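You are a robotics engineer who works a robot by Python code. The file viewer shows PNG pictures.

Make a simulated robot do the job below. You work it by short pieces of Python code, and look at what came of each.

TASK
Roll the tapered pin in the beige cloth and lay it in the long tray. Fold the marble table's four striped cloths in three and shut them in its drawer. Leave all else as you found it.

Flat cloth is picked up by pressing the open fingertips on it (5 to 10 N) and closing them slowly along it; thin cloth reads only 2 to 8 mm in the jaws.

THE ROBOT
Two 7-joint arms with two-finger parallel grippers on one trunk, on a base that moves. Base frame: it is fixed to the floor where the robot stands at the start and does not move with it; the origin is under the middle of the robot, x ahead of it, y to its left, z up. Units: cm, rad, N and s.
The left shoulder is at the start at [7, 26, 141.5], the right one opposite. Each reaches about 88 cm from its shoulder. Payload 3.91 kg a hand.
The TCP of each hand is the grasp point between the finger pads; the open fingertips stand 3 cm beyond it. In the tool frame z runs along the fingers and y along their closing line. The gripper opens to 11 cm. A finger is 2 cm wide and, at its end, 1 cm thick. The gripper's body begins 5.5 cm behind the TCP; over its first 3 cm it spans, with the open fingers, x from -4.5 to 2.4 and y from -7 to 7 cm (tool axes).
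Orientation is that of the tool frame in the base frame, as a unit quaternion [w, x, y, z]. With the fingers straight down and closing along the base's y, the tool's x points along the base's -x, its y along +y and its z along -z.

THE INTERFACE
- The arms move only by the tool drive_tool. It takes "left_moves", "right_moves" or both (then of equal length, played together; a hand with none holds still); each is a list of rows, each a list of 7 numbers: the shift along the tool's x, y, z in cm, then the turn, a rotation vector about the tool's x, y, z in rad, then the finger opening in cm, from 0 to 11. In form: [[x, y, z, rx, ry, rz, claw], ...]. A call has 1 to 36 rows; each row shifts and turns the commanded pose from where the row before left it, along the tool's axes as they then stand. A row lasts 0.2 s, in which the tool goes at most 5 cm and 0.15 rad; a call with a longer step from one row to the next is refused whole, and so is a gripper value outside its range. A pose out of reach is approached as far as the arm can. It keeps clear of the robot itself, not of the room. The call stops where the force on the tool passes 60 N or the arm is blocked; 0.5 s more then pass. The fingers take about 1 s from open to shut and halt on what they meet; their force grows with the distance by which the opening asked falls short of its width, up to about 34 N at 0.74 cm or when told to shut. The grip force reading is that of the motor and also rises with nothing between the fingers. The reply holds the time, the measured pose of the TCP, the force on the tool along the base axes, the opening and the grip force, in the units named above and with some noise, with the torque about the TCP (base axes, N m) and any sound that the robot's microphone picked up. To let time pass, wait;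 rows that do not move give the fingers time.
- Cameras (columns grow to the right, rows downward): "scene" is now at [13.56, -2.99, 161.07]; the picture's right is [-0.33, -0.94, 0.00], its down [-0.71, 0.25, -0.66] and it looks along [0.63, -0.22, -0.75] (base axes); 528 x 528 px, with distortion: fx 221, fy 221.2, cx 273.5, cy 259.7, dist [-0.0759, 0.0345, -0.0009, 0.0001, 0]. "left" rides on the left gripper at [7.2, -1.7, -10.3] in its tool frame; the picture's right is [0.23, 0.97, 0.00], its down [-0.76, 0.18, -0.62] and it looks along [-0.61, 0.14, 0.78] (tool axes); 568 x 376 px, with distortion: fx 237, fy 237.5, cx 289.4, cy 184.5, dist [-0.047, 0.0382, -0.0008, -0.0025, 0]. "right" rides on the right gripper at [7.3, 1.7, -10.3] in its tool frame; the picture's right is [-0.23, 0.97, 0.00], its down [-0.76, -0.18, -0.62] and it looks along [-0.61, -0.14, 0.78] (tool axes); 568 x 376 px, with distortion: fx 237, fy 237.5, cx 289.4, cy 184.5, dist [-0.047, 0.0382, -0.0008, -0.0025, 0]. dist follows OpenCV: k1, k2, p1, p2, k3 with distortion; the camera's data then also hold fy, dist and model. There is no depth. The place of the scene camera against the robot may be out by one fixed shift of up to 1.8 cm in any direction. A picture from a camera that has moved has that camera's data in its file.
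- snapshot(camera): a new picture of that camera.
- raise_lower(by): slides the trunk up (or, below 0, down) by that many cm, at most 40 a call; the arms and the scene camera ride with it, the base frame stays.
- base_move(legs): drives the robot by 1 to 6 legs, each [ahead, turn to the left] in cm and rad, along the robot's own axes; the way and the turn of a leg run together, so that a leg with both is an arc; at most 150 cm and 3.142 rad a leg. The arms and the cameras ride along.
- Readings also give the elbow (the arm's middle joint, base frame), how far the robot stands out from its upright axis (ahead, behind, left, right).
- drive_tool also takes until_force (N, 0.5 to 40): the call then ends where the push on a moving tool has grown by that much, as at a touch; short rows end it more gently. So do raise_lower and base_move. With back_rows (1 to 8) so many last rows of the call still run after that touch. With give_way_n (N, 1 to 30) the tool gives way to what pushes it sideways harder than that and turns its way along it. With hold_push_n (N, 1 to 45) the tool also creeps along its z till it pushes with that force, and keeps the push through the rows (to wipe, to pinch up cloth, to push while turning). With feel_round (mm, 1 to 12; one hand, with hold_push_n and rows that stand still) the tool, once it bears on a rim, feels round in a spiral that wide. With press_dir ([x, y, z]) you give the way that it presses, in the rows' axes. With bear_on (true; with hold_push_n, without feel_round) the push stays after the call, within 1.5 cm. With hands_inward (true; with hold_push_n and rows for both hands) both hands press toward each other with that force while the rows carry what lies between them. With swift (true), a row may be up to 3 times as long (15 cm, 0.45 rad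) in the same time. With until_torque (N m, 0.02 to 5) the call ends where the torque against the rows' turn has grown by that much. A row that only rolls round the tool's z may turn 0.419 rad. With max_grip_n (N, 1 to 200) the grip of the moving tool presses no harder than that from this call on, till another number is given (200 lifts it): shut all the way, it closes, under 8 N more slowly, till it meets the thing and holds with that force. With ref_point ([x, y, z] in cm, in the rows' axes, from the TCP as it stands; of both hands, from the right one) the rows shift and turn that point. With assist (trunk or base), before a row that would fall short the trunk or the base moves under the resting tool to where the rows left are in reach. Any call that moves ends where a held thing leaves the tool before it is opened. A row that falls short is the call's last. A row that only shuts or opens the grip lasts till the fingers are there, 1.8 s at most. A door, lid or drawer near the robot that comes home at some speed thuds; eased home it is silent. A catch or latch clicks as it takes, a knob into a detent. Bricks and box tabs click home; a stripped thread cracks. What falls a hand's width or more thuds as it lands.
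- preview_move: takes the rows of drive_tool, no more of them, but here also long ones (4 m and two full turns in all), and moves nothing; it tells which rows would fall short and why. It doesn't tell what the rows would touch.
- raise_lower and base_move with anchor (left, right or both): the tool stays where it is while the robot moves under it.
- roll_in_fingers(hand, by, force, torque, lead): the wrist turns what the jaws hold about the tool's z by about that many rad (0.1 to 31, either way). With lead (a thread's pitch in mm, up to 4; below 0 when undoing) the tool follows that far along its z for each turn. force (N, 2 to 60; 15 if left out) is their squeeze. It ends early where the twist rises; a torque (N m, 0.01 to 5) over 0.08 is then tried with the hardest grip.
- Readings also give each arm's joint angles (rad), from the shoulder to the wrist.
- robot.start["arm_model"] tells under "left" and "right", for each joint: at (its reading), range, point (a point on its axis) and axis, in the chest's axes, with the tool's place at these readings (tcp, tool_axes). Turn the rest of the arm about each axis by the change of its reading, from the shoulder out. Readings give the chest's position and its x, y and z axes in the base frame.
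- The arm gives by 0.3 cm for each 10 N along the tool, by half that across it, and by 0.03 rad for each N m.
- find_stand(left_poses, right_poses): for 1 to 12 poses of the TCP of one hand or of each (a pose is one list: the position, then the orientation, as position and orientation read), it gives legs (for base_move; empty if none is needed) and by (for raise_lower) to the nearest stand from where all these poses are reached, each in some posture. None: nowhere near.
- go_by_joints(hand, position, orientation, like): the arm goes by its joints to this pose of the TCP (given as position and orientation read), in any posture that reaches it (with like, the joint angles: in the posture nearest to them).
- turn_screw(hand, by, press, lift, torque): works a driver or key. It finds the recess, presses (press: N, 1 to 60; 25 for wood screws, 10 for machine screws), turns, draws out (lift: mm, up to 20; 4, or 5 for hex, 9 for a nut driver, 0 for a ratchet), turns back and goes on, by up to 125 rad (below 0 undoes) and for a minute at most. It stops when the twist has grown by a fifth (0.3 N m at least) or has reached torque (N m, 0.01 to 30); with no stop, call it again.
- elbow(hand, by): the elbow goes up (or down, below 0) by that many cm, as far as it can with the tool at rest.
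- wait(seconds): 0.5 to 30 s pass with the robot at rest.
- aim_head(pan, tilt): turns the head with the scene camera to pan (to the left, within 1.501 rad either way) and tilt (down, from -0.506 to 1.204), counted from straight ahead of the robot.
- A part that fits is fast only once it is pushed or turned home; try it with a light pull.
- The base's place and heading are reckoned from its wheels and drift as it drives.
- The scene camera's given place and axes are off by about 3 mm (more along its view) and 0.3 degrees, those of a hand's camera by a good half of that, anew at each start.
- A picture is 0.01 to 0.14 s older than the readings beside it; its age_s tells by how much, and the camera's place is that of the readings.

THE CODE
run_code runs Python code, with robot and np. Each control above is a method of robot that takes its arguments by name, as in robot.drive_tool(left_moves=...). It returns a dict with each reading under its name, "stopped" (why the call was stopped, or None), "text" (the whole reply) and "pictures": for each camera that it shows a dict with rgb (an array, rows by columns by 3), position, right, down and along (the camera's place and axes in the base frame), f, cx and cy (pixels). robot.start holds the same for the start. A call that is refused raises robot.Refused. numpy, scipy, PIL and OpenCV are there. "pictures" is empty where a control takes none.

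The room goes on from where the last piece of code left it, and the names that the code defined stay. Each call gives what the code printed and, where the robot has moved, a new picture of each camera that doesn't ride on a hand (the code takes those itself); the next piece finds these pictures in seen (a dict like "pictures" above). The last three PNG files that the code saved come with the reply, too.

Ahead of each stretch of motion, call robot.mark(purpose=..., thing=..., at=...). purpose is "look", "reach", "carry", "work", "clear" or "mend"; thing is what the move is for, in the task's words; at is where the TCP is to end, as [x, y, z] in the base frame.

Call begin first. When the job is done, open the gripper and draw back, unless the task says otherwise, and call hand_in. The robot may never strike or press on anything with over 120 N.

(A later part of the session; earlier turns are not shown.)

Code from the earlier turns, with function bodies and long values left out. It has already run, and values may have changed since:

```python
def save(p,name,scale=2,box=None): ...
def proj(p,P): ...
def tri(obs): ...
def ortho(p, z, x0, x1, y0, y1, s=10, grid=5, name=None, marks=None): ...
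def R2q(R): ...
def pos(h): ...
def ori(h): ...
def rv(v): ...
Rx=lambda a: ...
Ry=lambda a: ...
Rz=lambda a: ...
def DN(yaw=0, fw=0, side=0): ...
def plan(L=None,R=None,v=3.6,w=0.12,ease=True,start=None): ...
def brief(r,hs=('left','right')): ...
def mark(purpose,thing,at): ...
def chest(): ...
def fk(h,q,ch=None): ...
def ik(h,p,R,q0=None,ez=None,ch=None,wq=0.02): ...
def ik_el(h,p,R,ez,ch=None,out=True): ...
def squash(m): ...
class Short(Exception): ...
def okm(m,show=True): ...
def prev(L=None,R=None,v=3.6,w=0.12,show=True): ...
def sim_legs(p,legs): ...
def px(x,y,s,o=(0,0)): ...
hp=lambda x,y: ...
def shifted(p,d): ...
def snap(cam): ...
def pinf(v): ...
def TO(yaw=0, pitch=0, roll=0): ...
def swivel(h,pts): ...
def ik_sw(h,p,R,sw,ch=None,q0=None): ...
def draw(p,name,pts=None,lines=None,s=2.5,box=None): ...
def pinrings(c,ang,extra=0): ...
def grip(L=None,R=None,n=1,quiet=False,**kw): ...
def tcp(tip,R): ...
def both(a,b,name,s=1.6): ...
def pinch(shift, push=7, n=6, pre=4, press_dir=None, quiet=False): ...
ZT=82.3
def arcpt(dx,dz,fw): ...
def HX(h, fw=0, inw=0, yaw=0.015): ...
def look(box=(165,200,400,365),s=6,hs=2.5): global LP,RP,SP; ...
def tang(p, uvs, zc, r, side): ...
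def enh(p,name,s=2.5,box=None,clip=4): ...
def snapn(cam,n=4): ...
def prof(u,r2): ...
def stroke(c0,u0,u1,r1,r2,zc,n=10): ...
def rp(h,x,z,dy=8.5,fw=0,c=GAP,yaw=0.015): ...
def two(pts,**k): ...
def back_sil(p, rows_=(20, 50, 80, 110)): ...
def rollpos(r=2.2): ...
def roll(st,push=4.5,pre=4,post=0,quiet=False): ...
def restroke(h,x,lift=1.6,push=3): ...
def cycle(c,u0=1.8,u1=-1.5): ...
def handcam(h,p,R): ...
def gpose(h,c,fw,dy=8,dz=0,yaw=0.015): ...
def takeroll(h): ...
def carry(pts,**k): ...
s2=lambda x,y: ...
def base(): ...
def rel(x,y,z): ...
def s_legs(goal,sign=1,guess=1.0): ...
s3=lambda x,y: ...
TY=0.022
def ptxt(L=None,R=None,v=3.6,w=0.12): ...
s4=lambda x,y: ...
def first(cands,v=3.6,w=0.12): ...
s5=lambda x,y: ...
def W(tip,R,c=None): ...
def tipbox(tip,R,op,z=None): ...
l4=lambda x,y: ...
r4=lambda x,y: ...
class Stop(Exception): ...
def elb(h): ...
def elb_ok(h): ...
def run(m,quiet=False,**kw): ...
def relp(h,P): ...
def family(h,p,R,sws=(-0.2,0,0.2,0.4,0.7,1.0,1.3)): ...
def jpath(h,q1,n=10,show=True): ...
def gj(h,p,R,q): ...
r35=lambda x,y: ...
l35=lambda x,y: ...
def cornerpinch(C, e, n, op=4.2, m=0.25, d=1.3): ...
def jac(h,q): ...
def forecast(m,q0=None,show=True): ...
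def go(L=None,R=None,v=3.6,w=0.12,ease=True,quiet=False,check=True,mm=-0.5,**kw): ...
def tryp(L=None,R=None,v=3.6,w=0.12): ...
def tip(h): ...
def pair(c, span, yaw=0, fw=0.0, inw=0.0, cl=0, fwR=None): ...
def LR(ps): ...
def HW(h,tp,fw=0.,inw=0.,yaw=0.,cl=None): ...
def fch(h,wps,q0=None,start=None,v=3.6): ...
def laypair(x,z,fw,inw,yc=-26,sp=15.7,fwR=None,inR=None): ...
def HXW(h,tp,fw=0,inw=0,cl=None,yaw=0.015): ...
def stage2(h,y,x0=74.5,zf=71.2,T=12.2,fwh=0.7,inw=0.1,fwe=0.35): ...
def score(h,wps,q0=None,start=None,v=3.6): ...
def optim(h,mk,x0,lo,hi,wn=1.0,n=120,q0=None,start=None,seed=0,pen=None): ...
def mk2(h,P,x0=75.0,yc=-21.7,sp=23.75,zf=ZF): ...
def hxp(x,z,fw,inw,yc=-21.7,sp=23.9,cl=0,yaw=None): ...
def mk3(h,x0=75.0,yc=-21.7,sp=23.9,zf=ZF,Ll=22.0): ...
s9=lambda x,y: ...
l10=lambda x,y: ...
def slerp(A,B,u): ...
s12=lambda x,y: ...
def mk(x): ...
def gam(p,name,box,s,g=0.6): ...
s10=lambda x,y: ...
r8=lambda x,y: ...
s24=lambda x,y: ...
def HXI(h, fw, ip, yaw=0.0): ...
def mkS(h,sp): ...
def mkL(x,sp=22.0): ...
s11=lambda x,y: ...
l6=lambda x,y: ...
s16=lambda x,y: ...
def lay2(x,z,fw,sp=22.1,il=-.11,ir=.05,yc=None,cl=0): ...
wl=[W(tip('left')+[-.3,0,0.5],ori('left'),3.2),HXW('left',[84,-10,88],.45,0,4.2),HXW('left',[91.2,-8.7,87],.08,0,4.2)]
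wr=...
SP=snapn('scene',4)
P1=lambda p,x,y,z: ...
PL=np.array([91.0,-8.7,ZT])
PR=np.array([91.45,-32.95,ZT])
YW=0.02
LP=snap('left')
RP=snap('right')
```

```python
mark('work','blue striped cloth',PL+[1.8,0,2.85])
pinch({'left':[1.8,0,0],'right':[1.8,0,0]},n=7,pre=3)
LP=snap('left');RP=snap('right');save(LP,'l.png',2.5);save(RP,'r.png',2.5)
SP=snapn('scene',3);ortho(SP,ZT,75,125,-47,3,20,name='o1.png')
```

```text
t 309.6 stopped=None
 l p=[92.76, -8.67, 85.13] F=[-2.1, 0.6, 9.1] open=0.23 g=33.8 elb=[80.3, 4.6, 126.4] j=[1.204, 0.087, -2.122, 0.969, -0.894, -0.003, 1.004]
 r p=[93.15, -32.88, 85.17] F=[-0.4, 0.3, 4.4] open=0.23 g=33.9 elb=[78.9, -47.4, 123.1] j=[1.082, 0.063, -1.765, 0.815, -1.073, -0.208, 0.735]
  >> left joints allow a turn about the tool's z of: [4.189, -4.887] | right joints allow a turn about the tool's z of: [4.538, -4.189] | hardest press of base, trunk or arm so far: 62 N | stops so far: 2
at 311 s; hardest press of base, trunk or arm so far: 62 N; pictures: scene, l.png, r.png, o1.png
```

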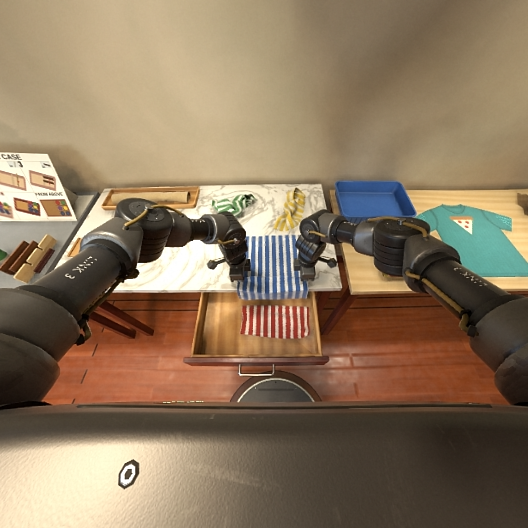

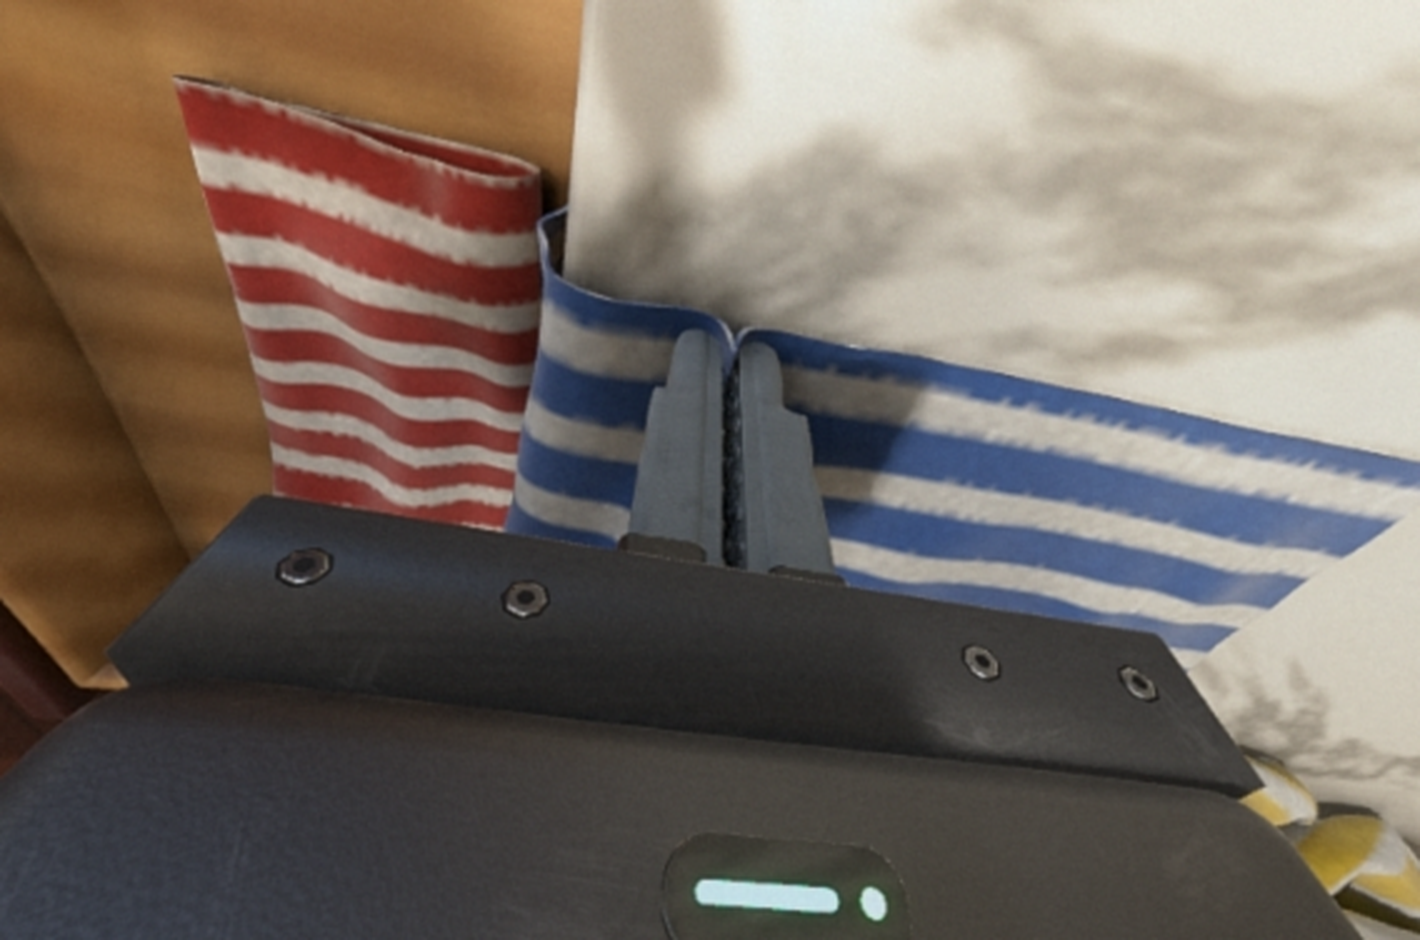

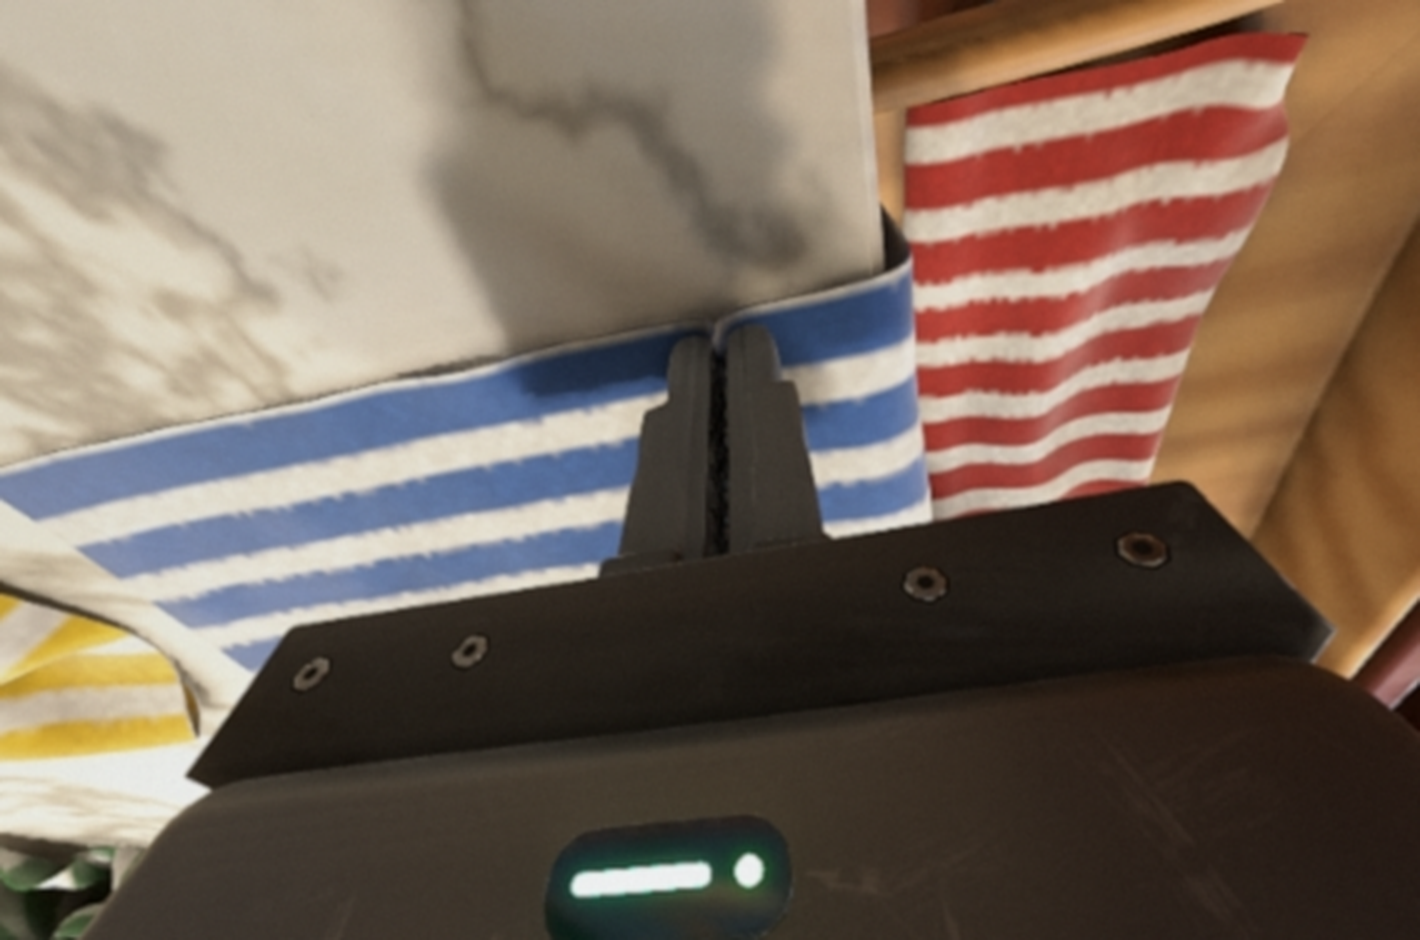

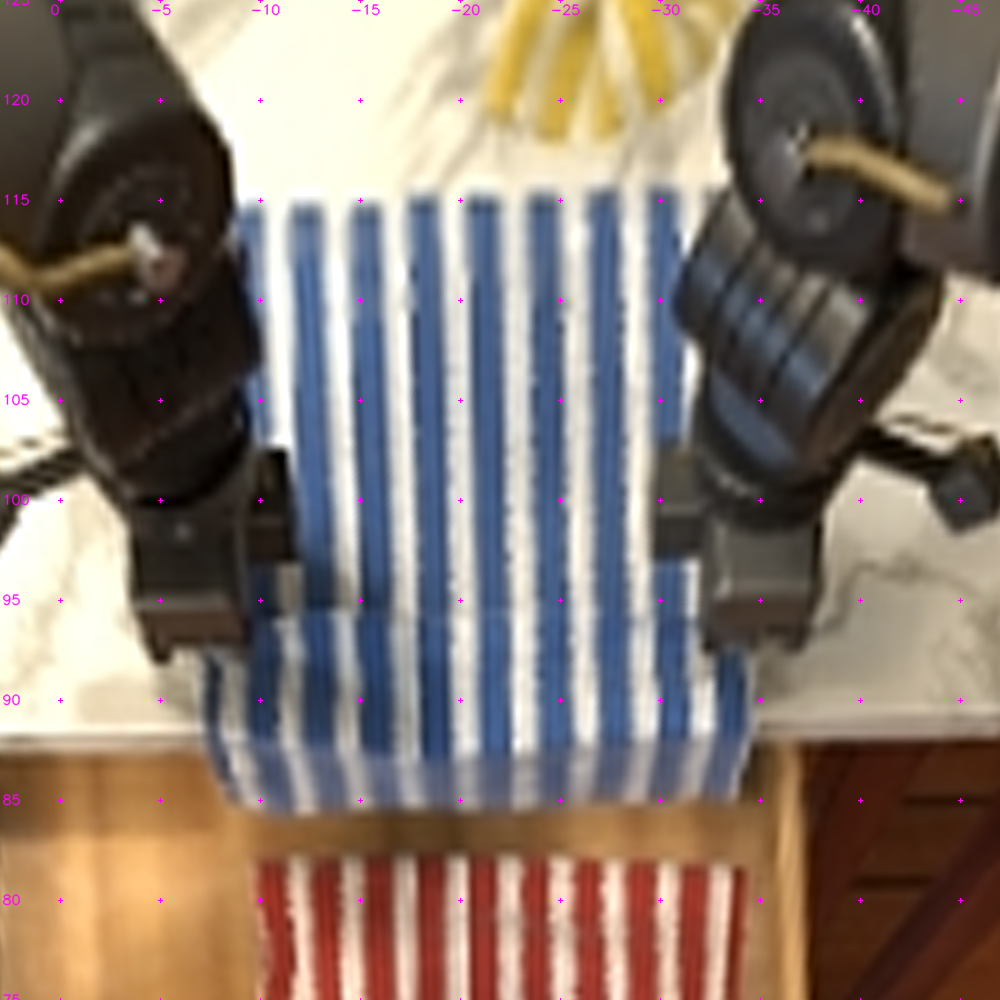

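```python
tl,tr=tip('left'),tip('right')
mark('mend','blue striped cloth',pos('left')+[2,0,0])
wl=[W(tl+[.3,0,.4],ori('left'),0),W(tl+[3.6,0,.3],ori('left'),0)];wr=[W(tr+[.3,0,.4],ori('right'),0),W(tr+[3.6,0,.3],ori('right'),0)]
print(ptxt(wl,wr,v=1))
go(L=wl,R=wr,v=1)
LP=snap('left');RP=snap('right');save(LP,'l.png',2.5);save(RP,'r.png',2.5)
SP=snapn('scene',3);ortho(SP,ZT,75,125,-47,3,20,name='o1.png')
```

```text
6 every row is in reach
t 312.5 stopped=None
 l p=[96.37, -8.64, 85.14] F=[-1.0, -0.5, 3.7] open=0.23 g=33.6 elb=[79.9, 1.2, 125.7] j=[1.187, -0.005, -2.159, 0.705, -0.897, 0.147, 0.899]
 r p=[96.82, -32.86, 85.29] F=[0.2, 0.2, 0.4] open=0.23 g=33.7 elb=[78.6, -41.9, 123.6] j=[1.094, -0.084, -1.824, 0.445, -1.054, -0.033, 0.567]
  >> left joints allow a turn about the tool's z of: [4.189, -4.887] | right joints allow a turn about the tool's z of: [4.712, -4.189] | hardest press of base, trunk or arm so far: 62 N | stops so far: 2
at 313 s; hardest press of base, trunk or arm so far: 62 N; pictures: scene, l.png, r.png, o1.png
```

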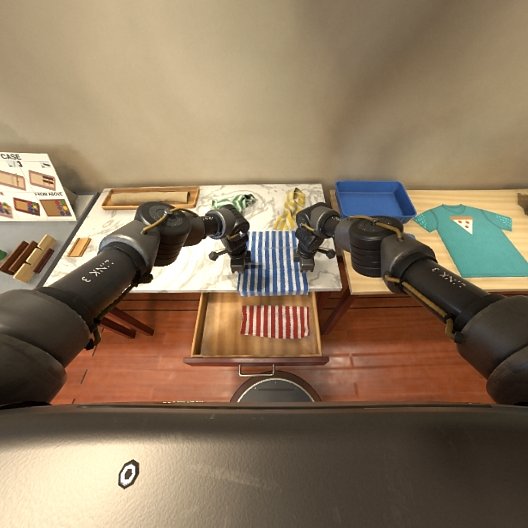

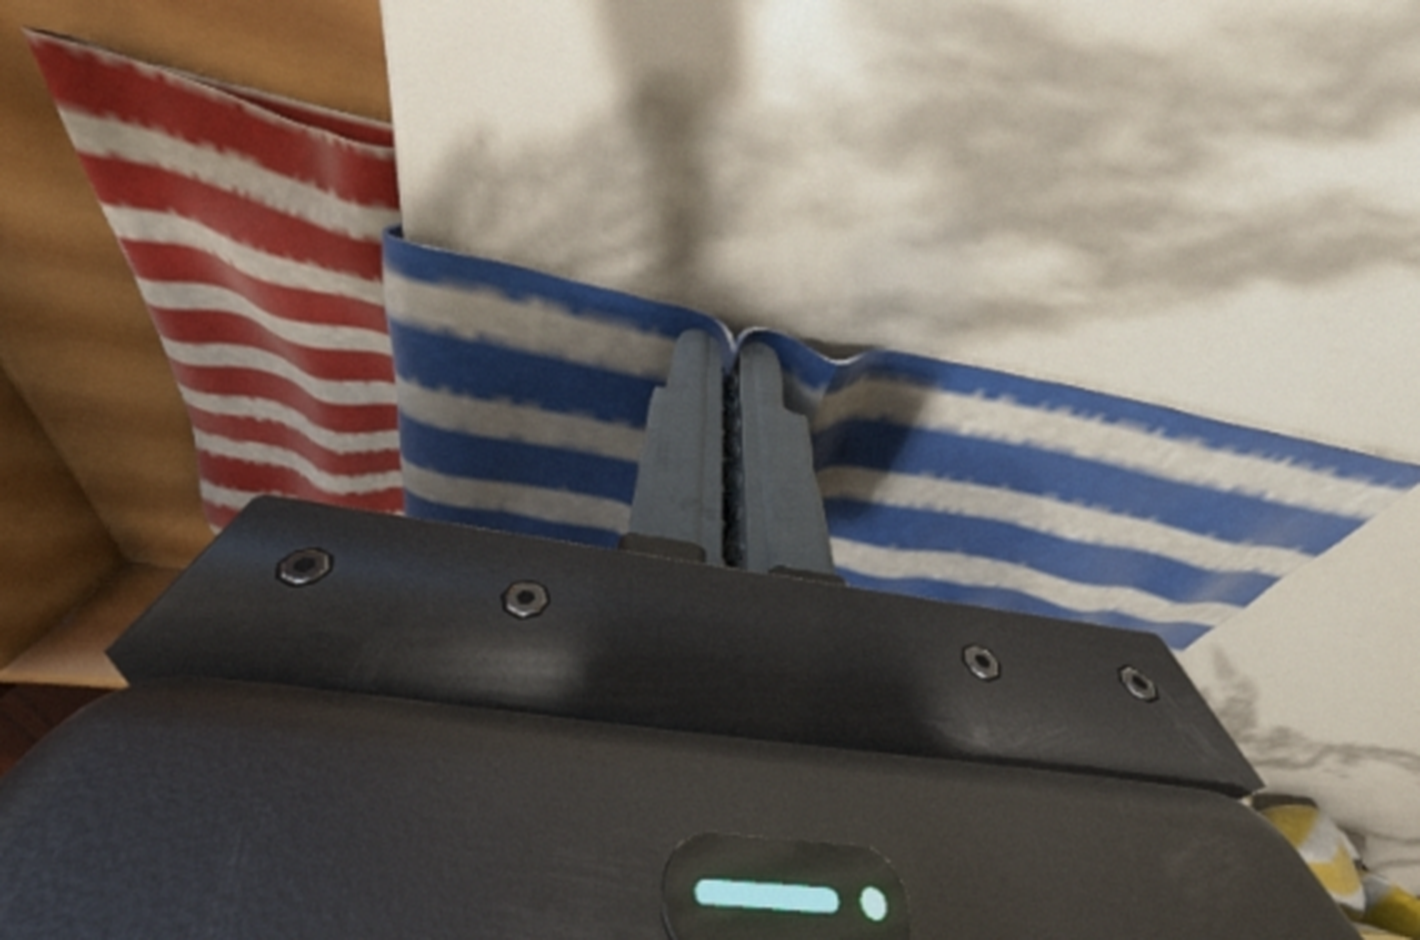

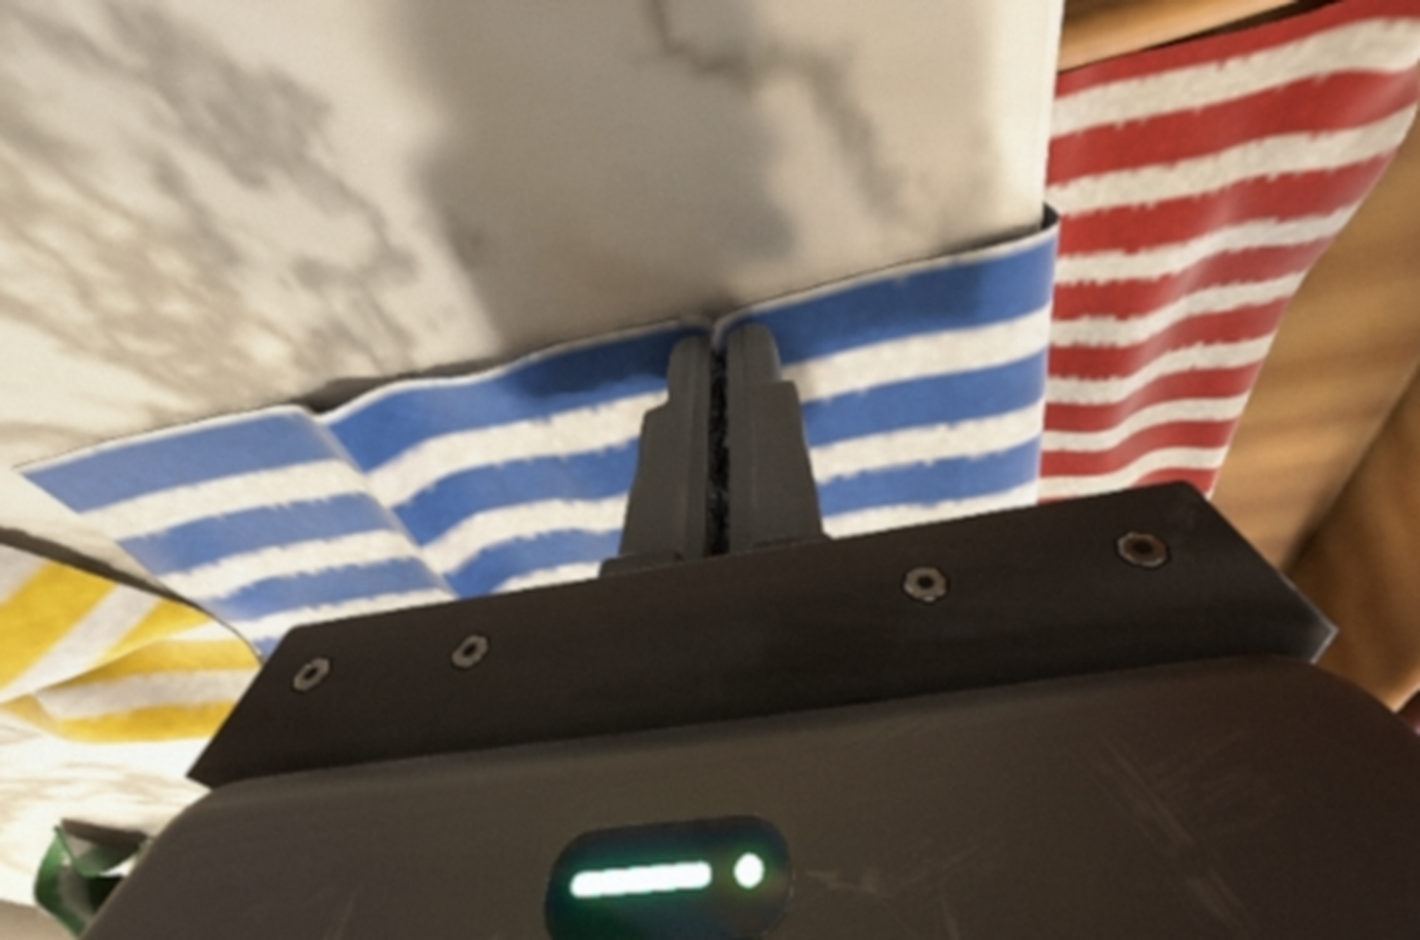

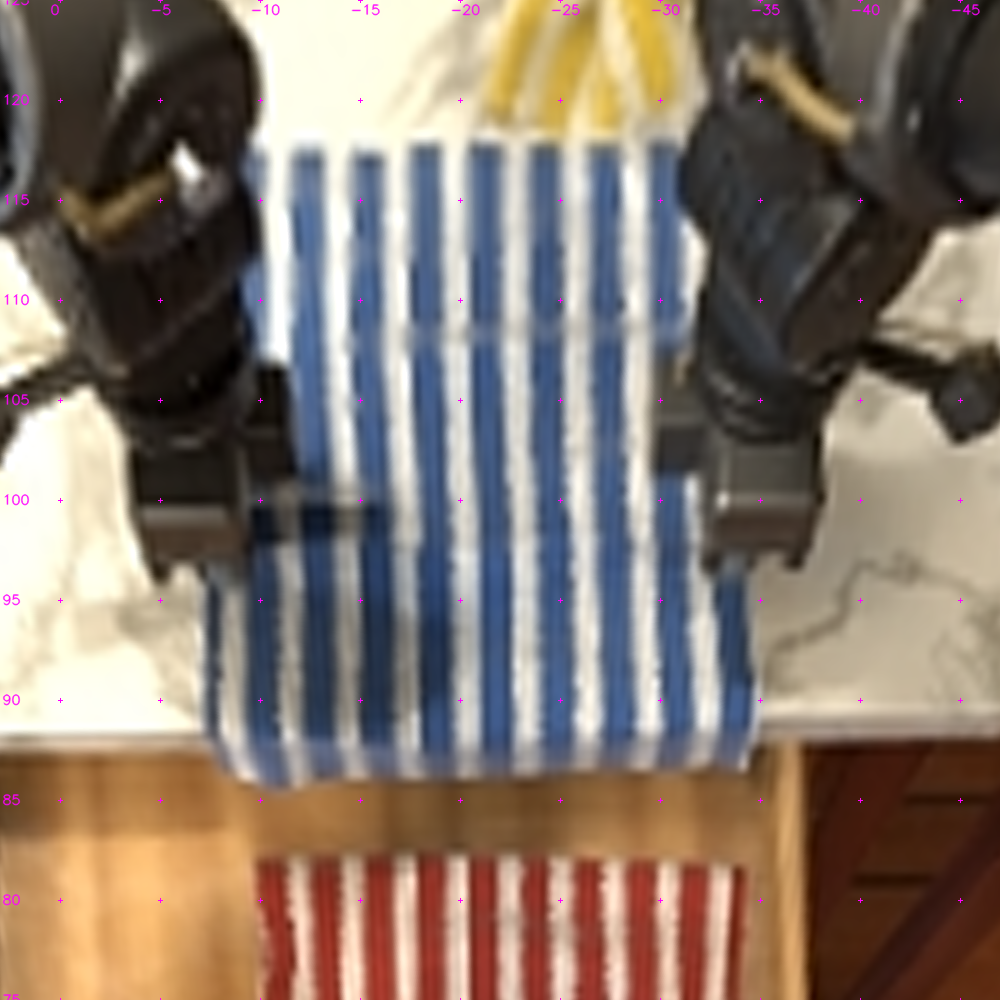

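```python
def spread(shift,op=4.1,n=6,pre=2,push=6):
    m={}
    for h,d in shift.items():
        dt=ori(h).T@np.array(d,float)/n
        m[h+'_moves']=[[0,0,0,0,0,0,0.]]*pre+[[float(dt[0]),float(dt[1]),float(dt[2]),0,0,0,float(op*(i+1)/n)] for i in range(n)]+[[0,0,0,0,0,0,float(op)]]
    return run(m,hold_push_n=push)
spread({'left':[-1.9,0,0],'right':[-1.9,0,0]})
tl,tr=tip('left'),tip('right');print(tl,tr)
PL=np.array([tl[0]-1.6,-8.68,ZT]);PR=np.array([tr[0]-1.6,-32.9,ZT])
go(L=[HXW('left',[tl[0],-8.68,ZT+.8],0,0,4.1,YW),HXW('left',PL+[0,0,.8],0,0,4.1,YW),HXW('left',PL+[0,0,.25],0,0,4.1,YW)],R=[HXW('right',[tr[0],-32.9,ZT+.8],0,0,4.1,YW),HXW('right',PR+[0,0,.8],0,0,4.1,YW),HXW('right',PR+[0,0,.25],0,0,4.1,YW)],v=.8)
LP=snap('left');RP=snap('right');save(LP,'l.png',2.5);save(RP,'r.png',2.5)
SP=snapn('scene',3);ortho(SP,ZT,75,125,-47,3,20,name='o1.png')
```

```text
t 315.2 stopped=None
 l p=[94.5, -8.66, 85.16] F=[1.0, -0.6, 4.4] open=4.06 g=0.1 elb=[80.2, 3.5, 126.1] j=[1.197, 0.058, -2.119, 0.867, -0.897, 0.042, 0.953]
 r p=[95.0, -32.86, 85.16] F=[2.0, -0.1, 6.8] open=4.00 g=0.0 elb=[78.9, -45.3, 123.3] j=[1.086, 0.007, -1.768, 0.668, -1.066, -0.155, 0.661]
  >> left joints allow a turn about the tool's z of: [4.189, -4.887] | right joints allow a turn about the tool's z of: [4.712, -4.189] | hardest press of base, trunk or arm so far: 62 N | stops so far: 2
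[94.52 -8.66 82.16] [ 95.02 -32.87  82.16]
t 317.6 stopped=None
 l p=[92.9, -8.6, 85.28] F=[0.1, -0.3, -0.2] open=4.09 g=0.0 elb=[80.3, 4.9, 126.3] j=[1.201, 0.098, -2.094, 0.972, -0.913, -0.016, 0.99]
 r p=[93.39, -32.92, 85.29] F=[0.3, 0.2, 0.4] open=4.06 g=0.0 elb=[78.9, -47.6, 123.1] j=[1.08, 0.066, -1.742, 0.81, -1.086, -0.209, 0.71]
  >> left joints allow a turn about the tool's z of: [4.189, -4.887] | right joints allow a turn about the tool's z of: [4.712, -4.189] | hardest press of base, trunk or arm so far: 62 N | stops so far: 2
at 318 s; hardest press of base, trunk or arm so far: 62 N; pictures: scene, l.png, r.png, o1.png
```

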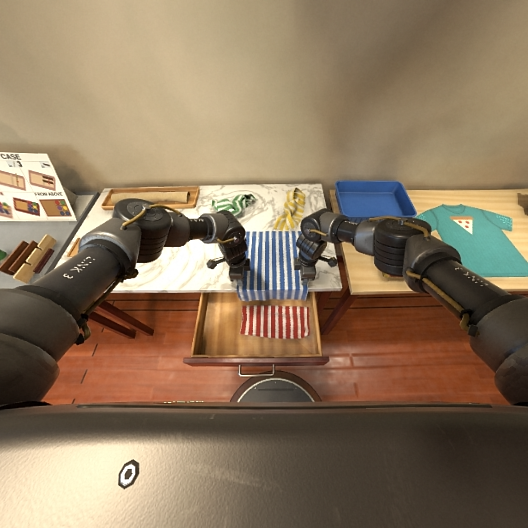

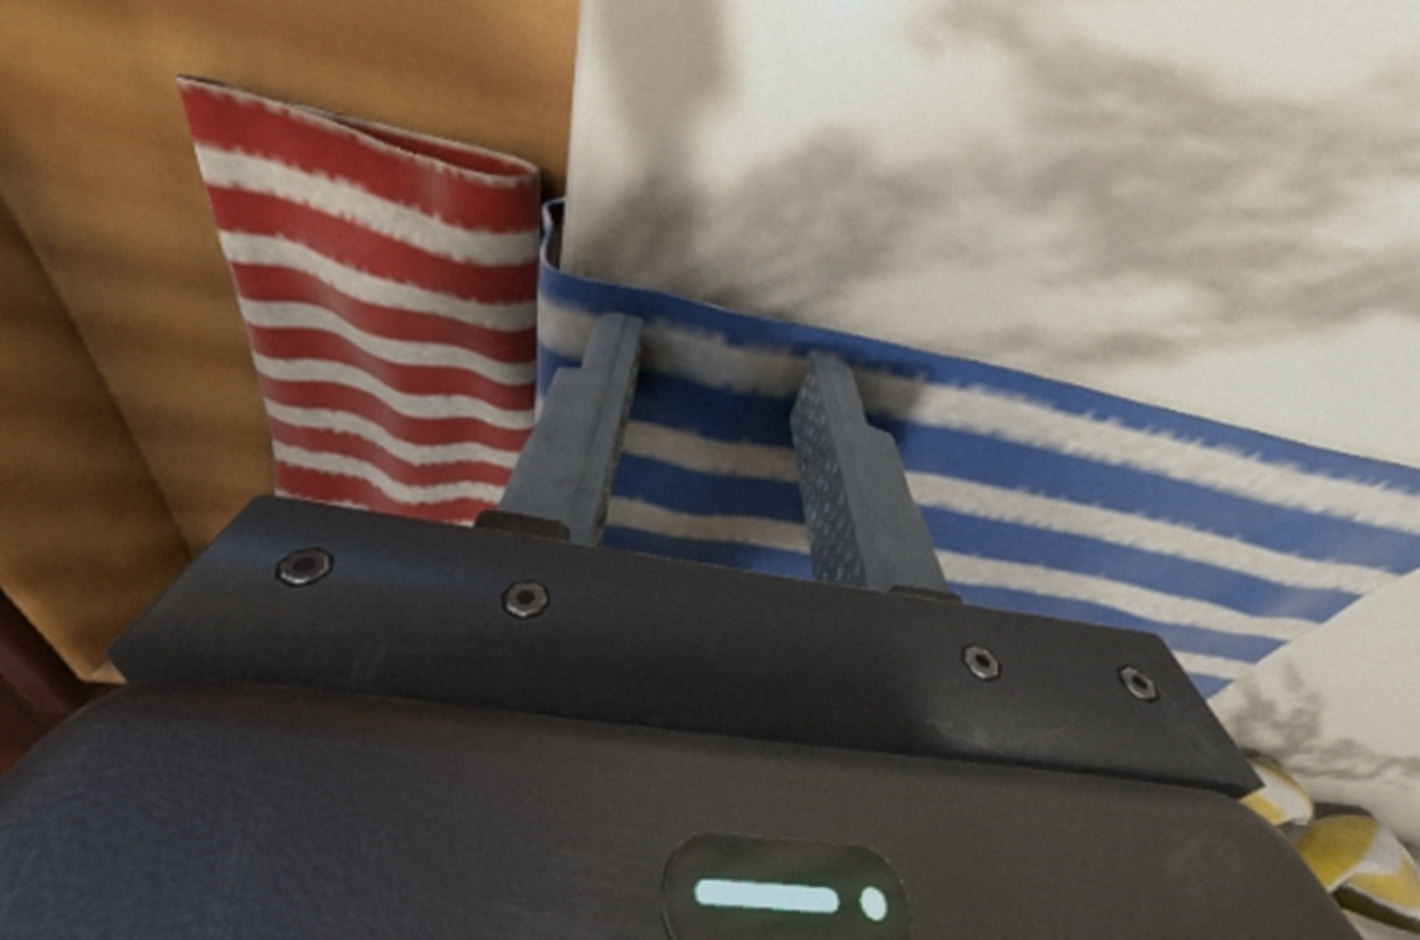

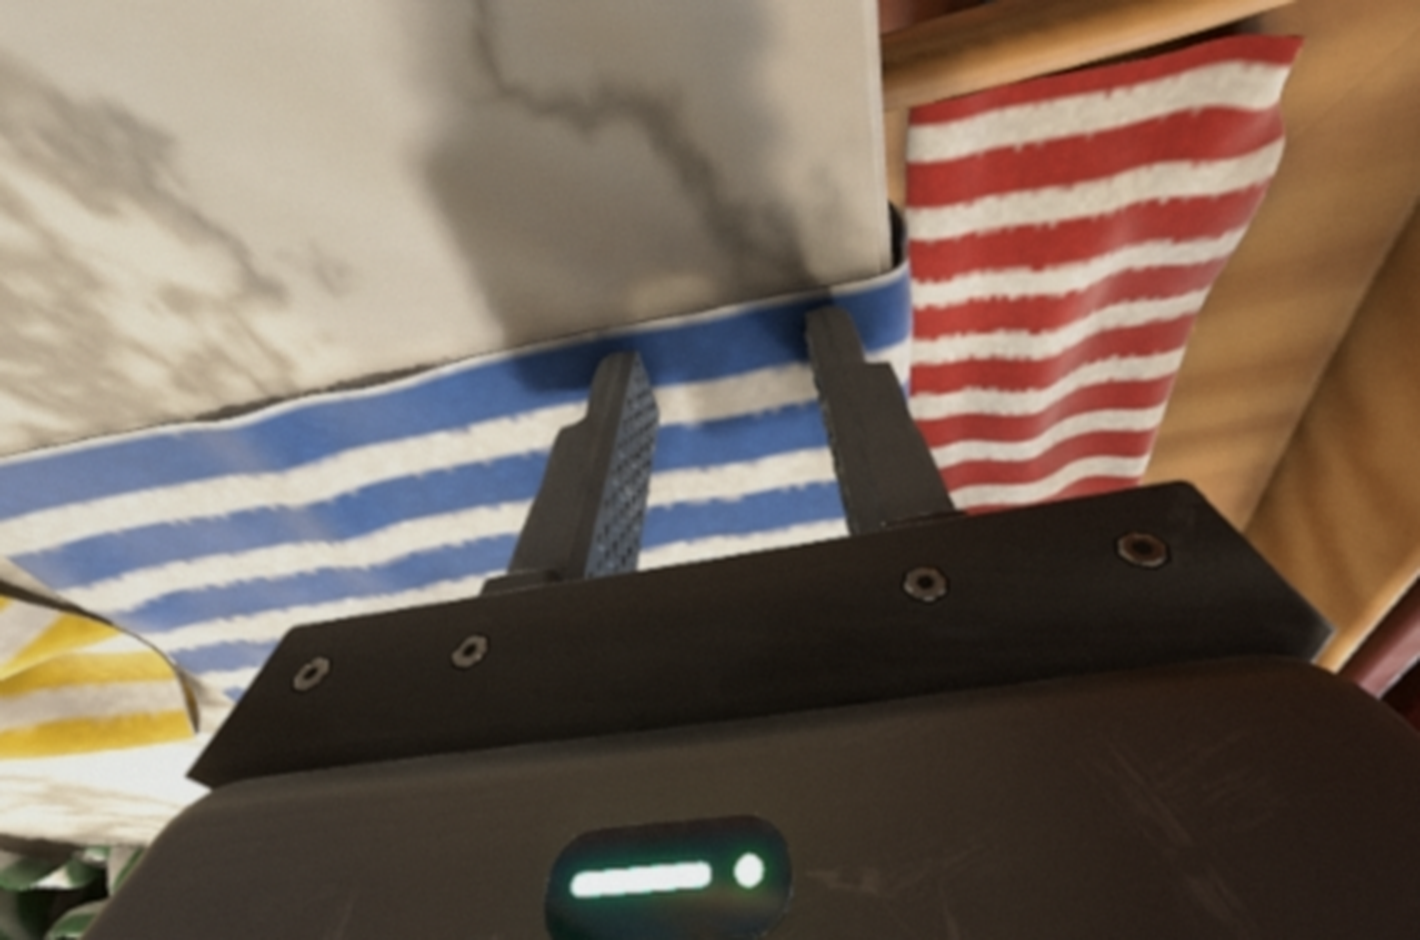

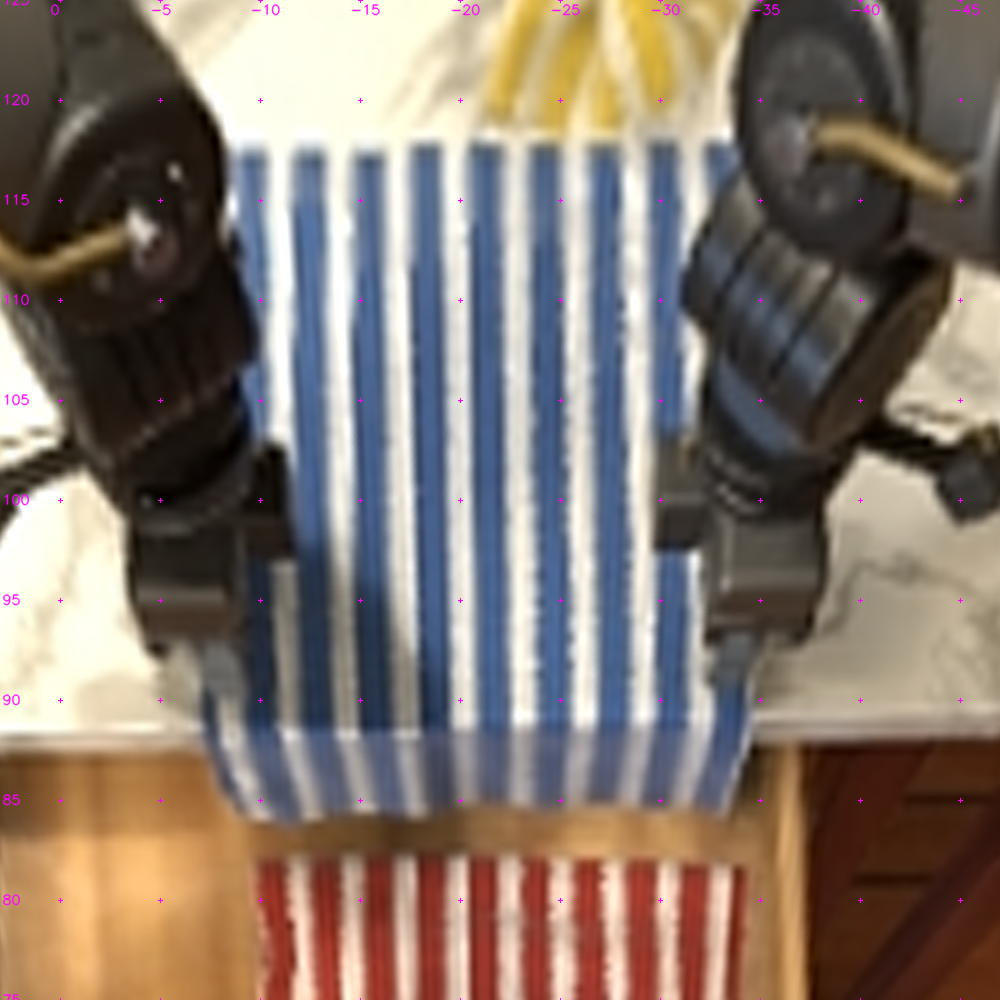

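```python
PL=np.array([91.55,-8.66,ZT]);PR=np.array([92.05,-32.92,ZT])
go(L=[HXW('left',PL+[.7,0,.6],0,0,4.1,YW),HXW('left',PL+[0,0,.3],0,0,4.1,YW)],R=[HXW('right',PR+[.7,0,.6],0,0,4.1,YW),HXW('right',PR+[0,0,.3],0,0,4.1,YW)],v=.8,quiet=True)
mark('work','blue striped cloth',PL+[1,0,2.85])
pinch({'left':[1,0,0],'right':[1,0,0]},n=7,pre=3)
LP=snap('left');RP=snap('right');save(LP,'l.png',2);save(RP,'r.png',2)
SP=snapn('scene',3);ortho(SP,ZT,75,125,-47,3,20,name='o1.png')
```

```text
t 321.6 stopped=None
 l p=[92.41, -8.68, 85.14] F=[-1.8, -0.6, 7.0] open=0.23 g=34.5 elb=[80.2, 5.0, 126.1] j=[1.196, 0.099, -2.089, 0.981, -0.913, -0.028, 0.979]
 r p=[92.83, -32.85, 85.15] F=[-1.4, 0.4, 7.0] open=0.23 g=33.6 elb=[78.7, -47.7, 122.9] j=[1.072, 0.072, -1.737, 0.833, -1.087, -0.241, 0.731]
  >> left joints allow a turn about the tool's z of: [4.189, -4.887] | right joints allow a turn about the tool's z of: [4.712, -4.189] | hardest press of base, trunk or arm so far: 62 N | stops so far: 2
at 322 s; hardest press of base, trunk or arm so far: 62 N; pictures: scene, l.png, r.png, o1.png
```

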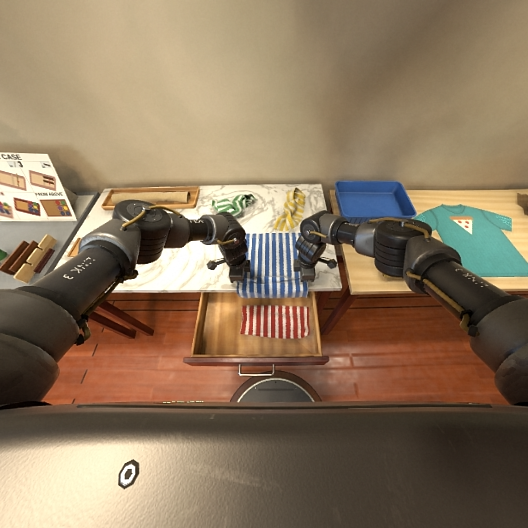

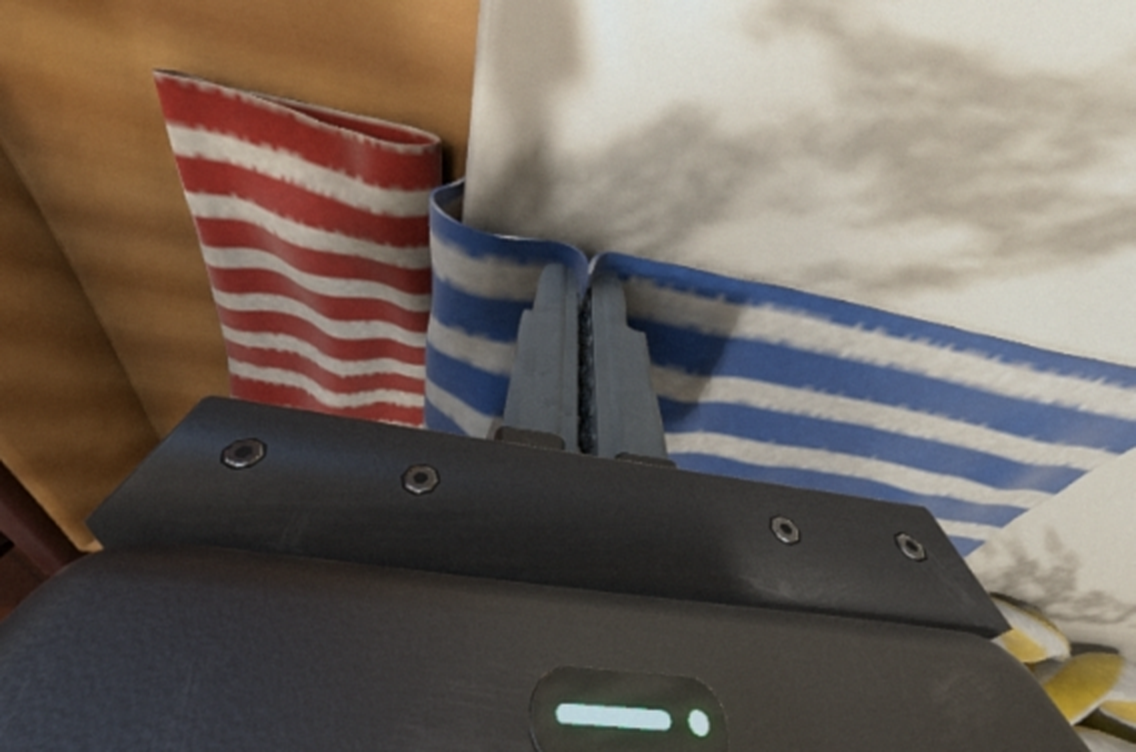

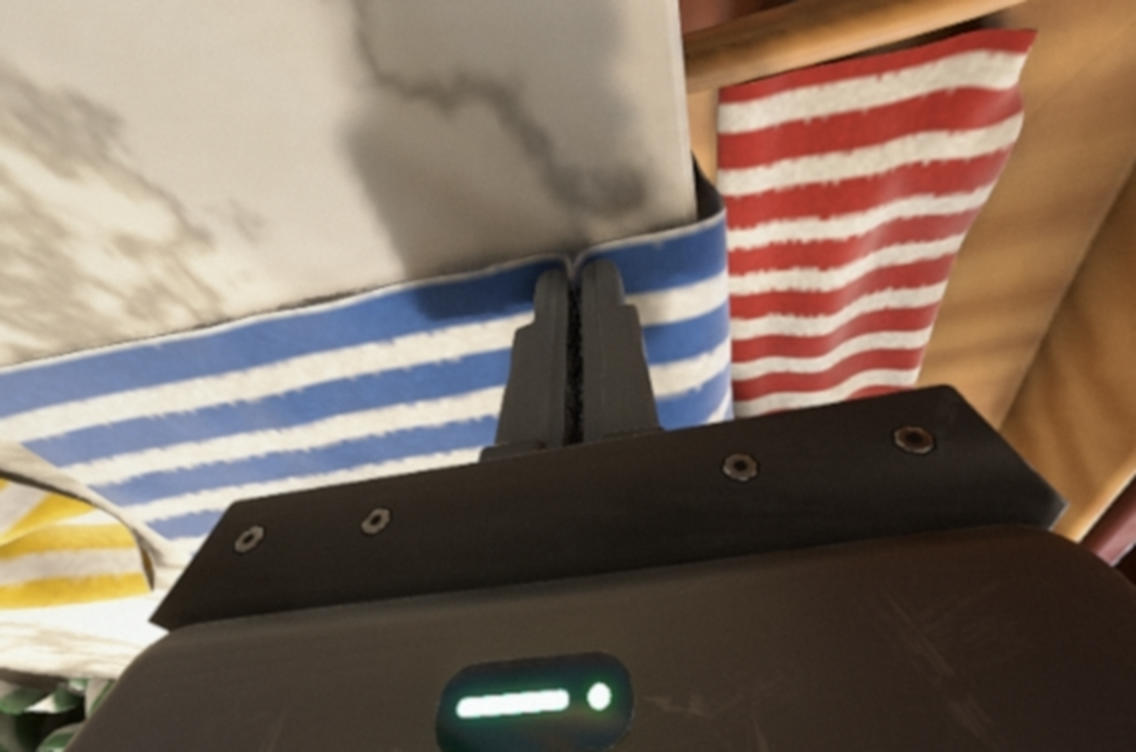

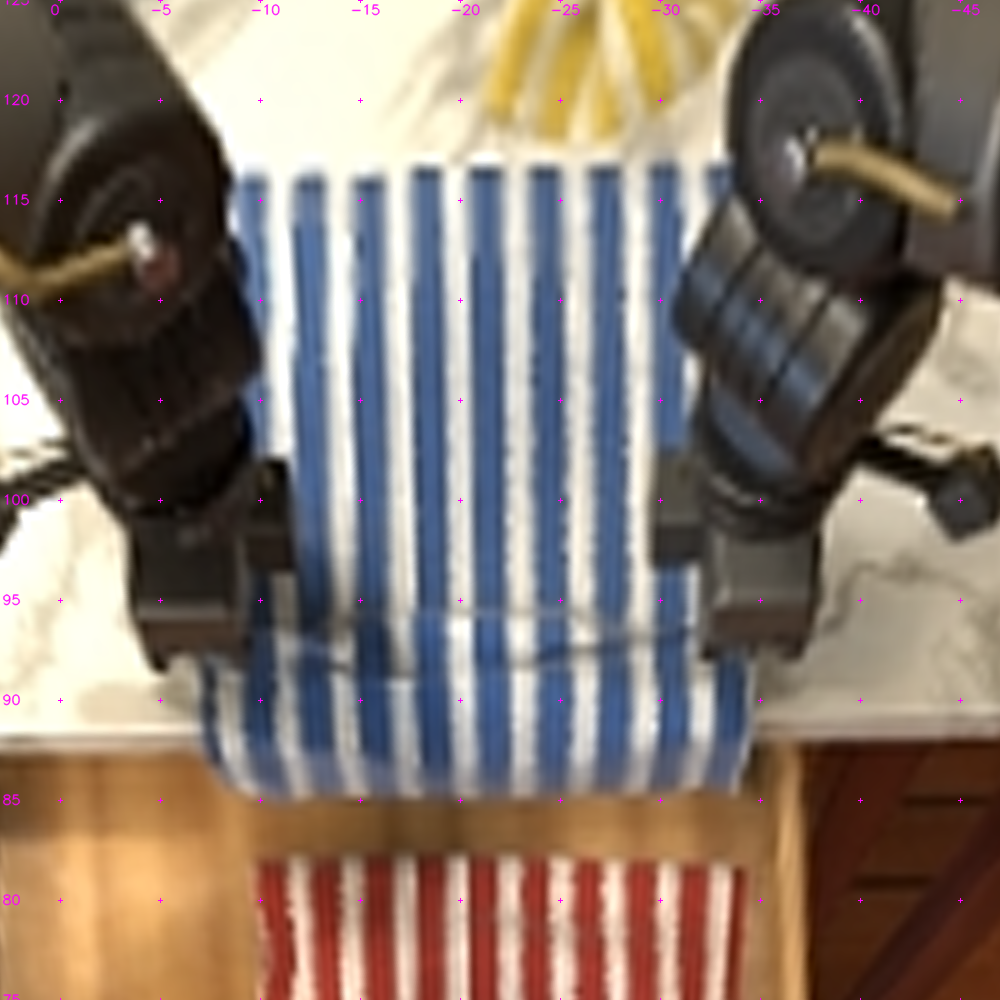

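```python
def mkC(h,x0,zf,Ll,sp,yc=-21.7):
    i=0 if h=='left' else 1;t0=tip(h)
    def mk(x):
        return [W(t0+[-.7,0,6.5],HX(h,x[0],x[1],TY),0),hxp(84,zf+Ll+1.8,x[2],x[3],yc,sp)[i],hxp(x0-1.0,zf+Ll+1.2,x[4],x[5],yc,sp)[i],hxp(x0+2,zf+Ll-1.5,x[6],x[7],yc,sp)[i],hxp(x0+11.5,zf+12.2,x[8],0,yc,sp)[i],hxp(x0+1.3,zf+1,.25,0,yc,sp)[i]]
    return mk
sp=np.linalg.norm(tip('left')-tip('right'))+0.2;print(sp)
XC={}
for h in ('left','right'):
    XC[h],f=optim(h,mkC(h,74,72.7,23.5,sp),[.3,0,.45,.1,.35,.1,.25,.03,.3],[0,0,0,0,0,0,0,0,0],[.6,.3,1,.5,1,.5,1,.4,.8],wn=np.array([1,5,1,4,1,12,1,12,1]),n=150)
    print(f['Q'][::3].round(2));print(f['E'][::3].round(0).tolist())
```

```text
24.38221373608765
left x [0.34 0.   0.41 0.1  0.22 0.1  0.25 0.03 0.31] J 8.2 marg 11.1 err 0.00 lim 0.20
[[ 1.21  0.14 -2.08  1.09 -0.9  -0.12  1.02]
 [ 1.31  0.28 -2.07  1.62 -0.9  -0.61  1.28]
 [ 1.43  0.33 -2.04  2.09 -1.12 -0.78  1.68]
 [ 1.4   0.23 -2.1   2.32 -1.27 -0.75  2.07]
 [ 1.29  0.26 -2.09  1.89 -1.07 -0.72  1.6 ]
 [ 1.17  0.23 -2.14  1.57 -0.82 -0.68  1.29]
 [ 0.99  0.2  -2.23  1.49 -0.65 -0.76  1.23]]
[[41.0, 28.0, 127.0], [42.0, 34.0, 131.0], [42.0, 35.0, 135.0], [43.0, 32.0, 134.0], [42.0, 33.0, 130.0], [40.0, 32.0, 125.0], [37.0, 31.0, 119.0]]
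right x [0.3  0.   0.45 0.05 0.35 0.1  0.25 0.03 0.3 ] J 6.1 marg 11.0 err 0.01 lim 0.05
[[ 1.08  0.12 -1.72  0.97 -1.08 -0.32  0.79]
 [ 1.14  0.31 -1.7   1.58 -1.14 -0.72  1.13]
 [ 1.28  0.32 -1.85  2.08 -1.41 -0.87  1.75]
 [ 1.38  0.11 -2.17  2.34 -1.42 -0.89  2.27]
 [ 1.27  0.27 -2.05  1.86 -1.08 -0.71  1.52]
 [ 1.15  0.23 -2.1   1.54 -0.82 -0.67  1.22]
 [ 0.97  0.2  -2.2   1.47 -0.66 -0.76  1.16]]
[[40.0, 28.0, 123.0], [40.0, 35.0, 126.0], [42.0, 35.0, 130.0], [43.0, 28.0, 133.0], [42.0, 34.0, 129.0], [40.0, 32.0, 125.0], [37.0, 31.0, 119.0]]
at 322 s; hardest press of base, trunk or arm so far: 62 N; pictures: none, as the robot has not moved
```

```python
xc=[.32,0,.42,.1,.25,.11,.25,.03,.3]
wl=mkC('left',74,72.7,23.5,sp)(xc);wr=mkC('right',74,72.7,23.5,sp)(xc)
tryp(wl[:3],wr[:3],v=2.5)
mark('carry','blue striped cloth',wl[2][0])
go(L=wl[:3],R=wr[:3],v=[2.5,2.5,1.8])
look((205,235,345,385),9)
```

```text
14 every row is in reach
  fc left margin 11.2 at [ 41.29  28.17 127.06] end [ 42.95  31.18 133.44] q [ 1.4   0.22 -2.12  2.33 -1.28 -0.79  2.1 ] err 0.01
  fc right margin 11.0 at [ 39.71  28.   123.27] end [ 41.87  33.65 129.89] q [ 1.28  0.27 -1.95  2.31 -1.44 -0.78  2.03] err 0.00
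t 325.5 stopped=None
 l p=[72.12, -9.29, 100.05] F=[0.1, -0.3, -0.3] open=0.23 g=34.0 elb=[82.4, 8.5, 134.3] j=[1.426, 0.188, -2.176, 2.32, -1.215, -0.794, 2.098]
 r p=[72.76, -34.28, 100.04] F=[0.4, 0.4, -0.1] open=0.23 g=34.1 elb=[82.3, -53.71, 133.2] j=[1.389, 0.218, -2.108, 2.3, -1.255, -0.785, 2.023]
  >> left joints allow a turn about the tool's z of: [5.061, -0.873] | right joints allow a turn about the tool's z of: [0.873, -4.887] | hardest press of base, trunk or arm so far: 62 N | stops so far: 2
at 328 s; hardest press of base, trunk or arm so far: 62 N; pictures: scene, l.png, r.png, s.png
```

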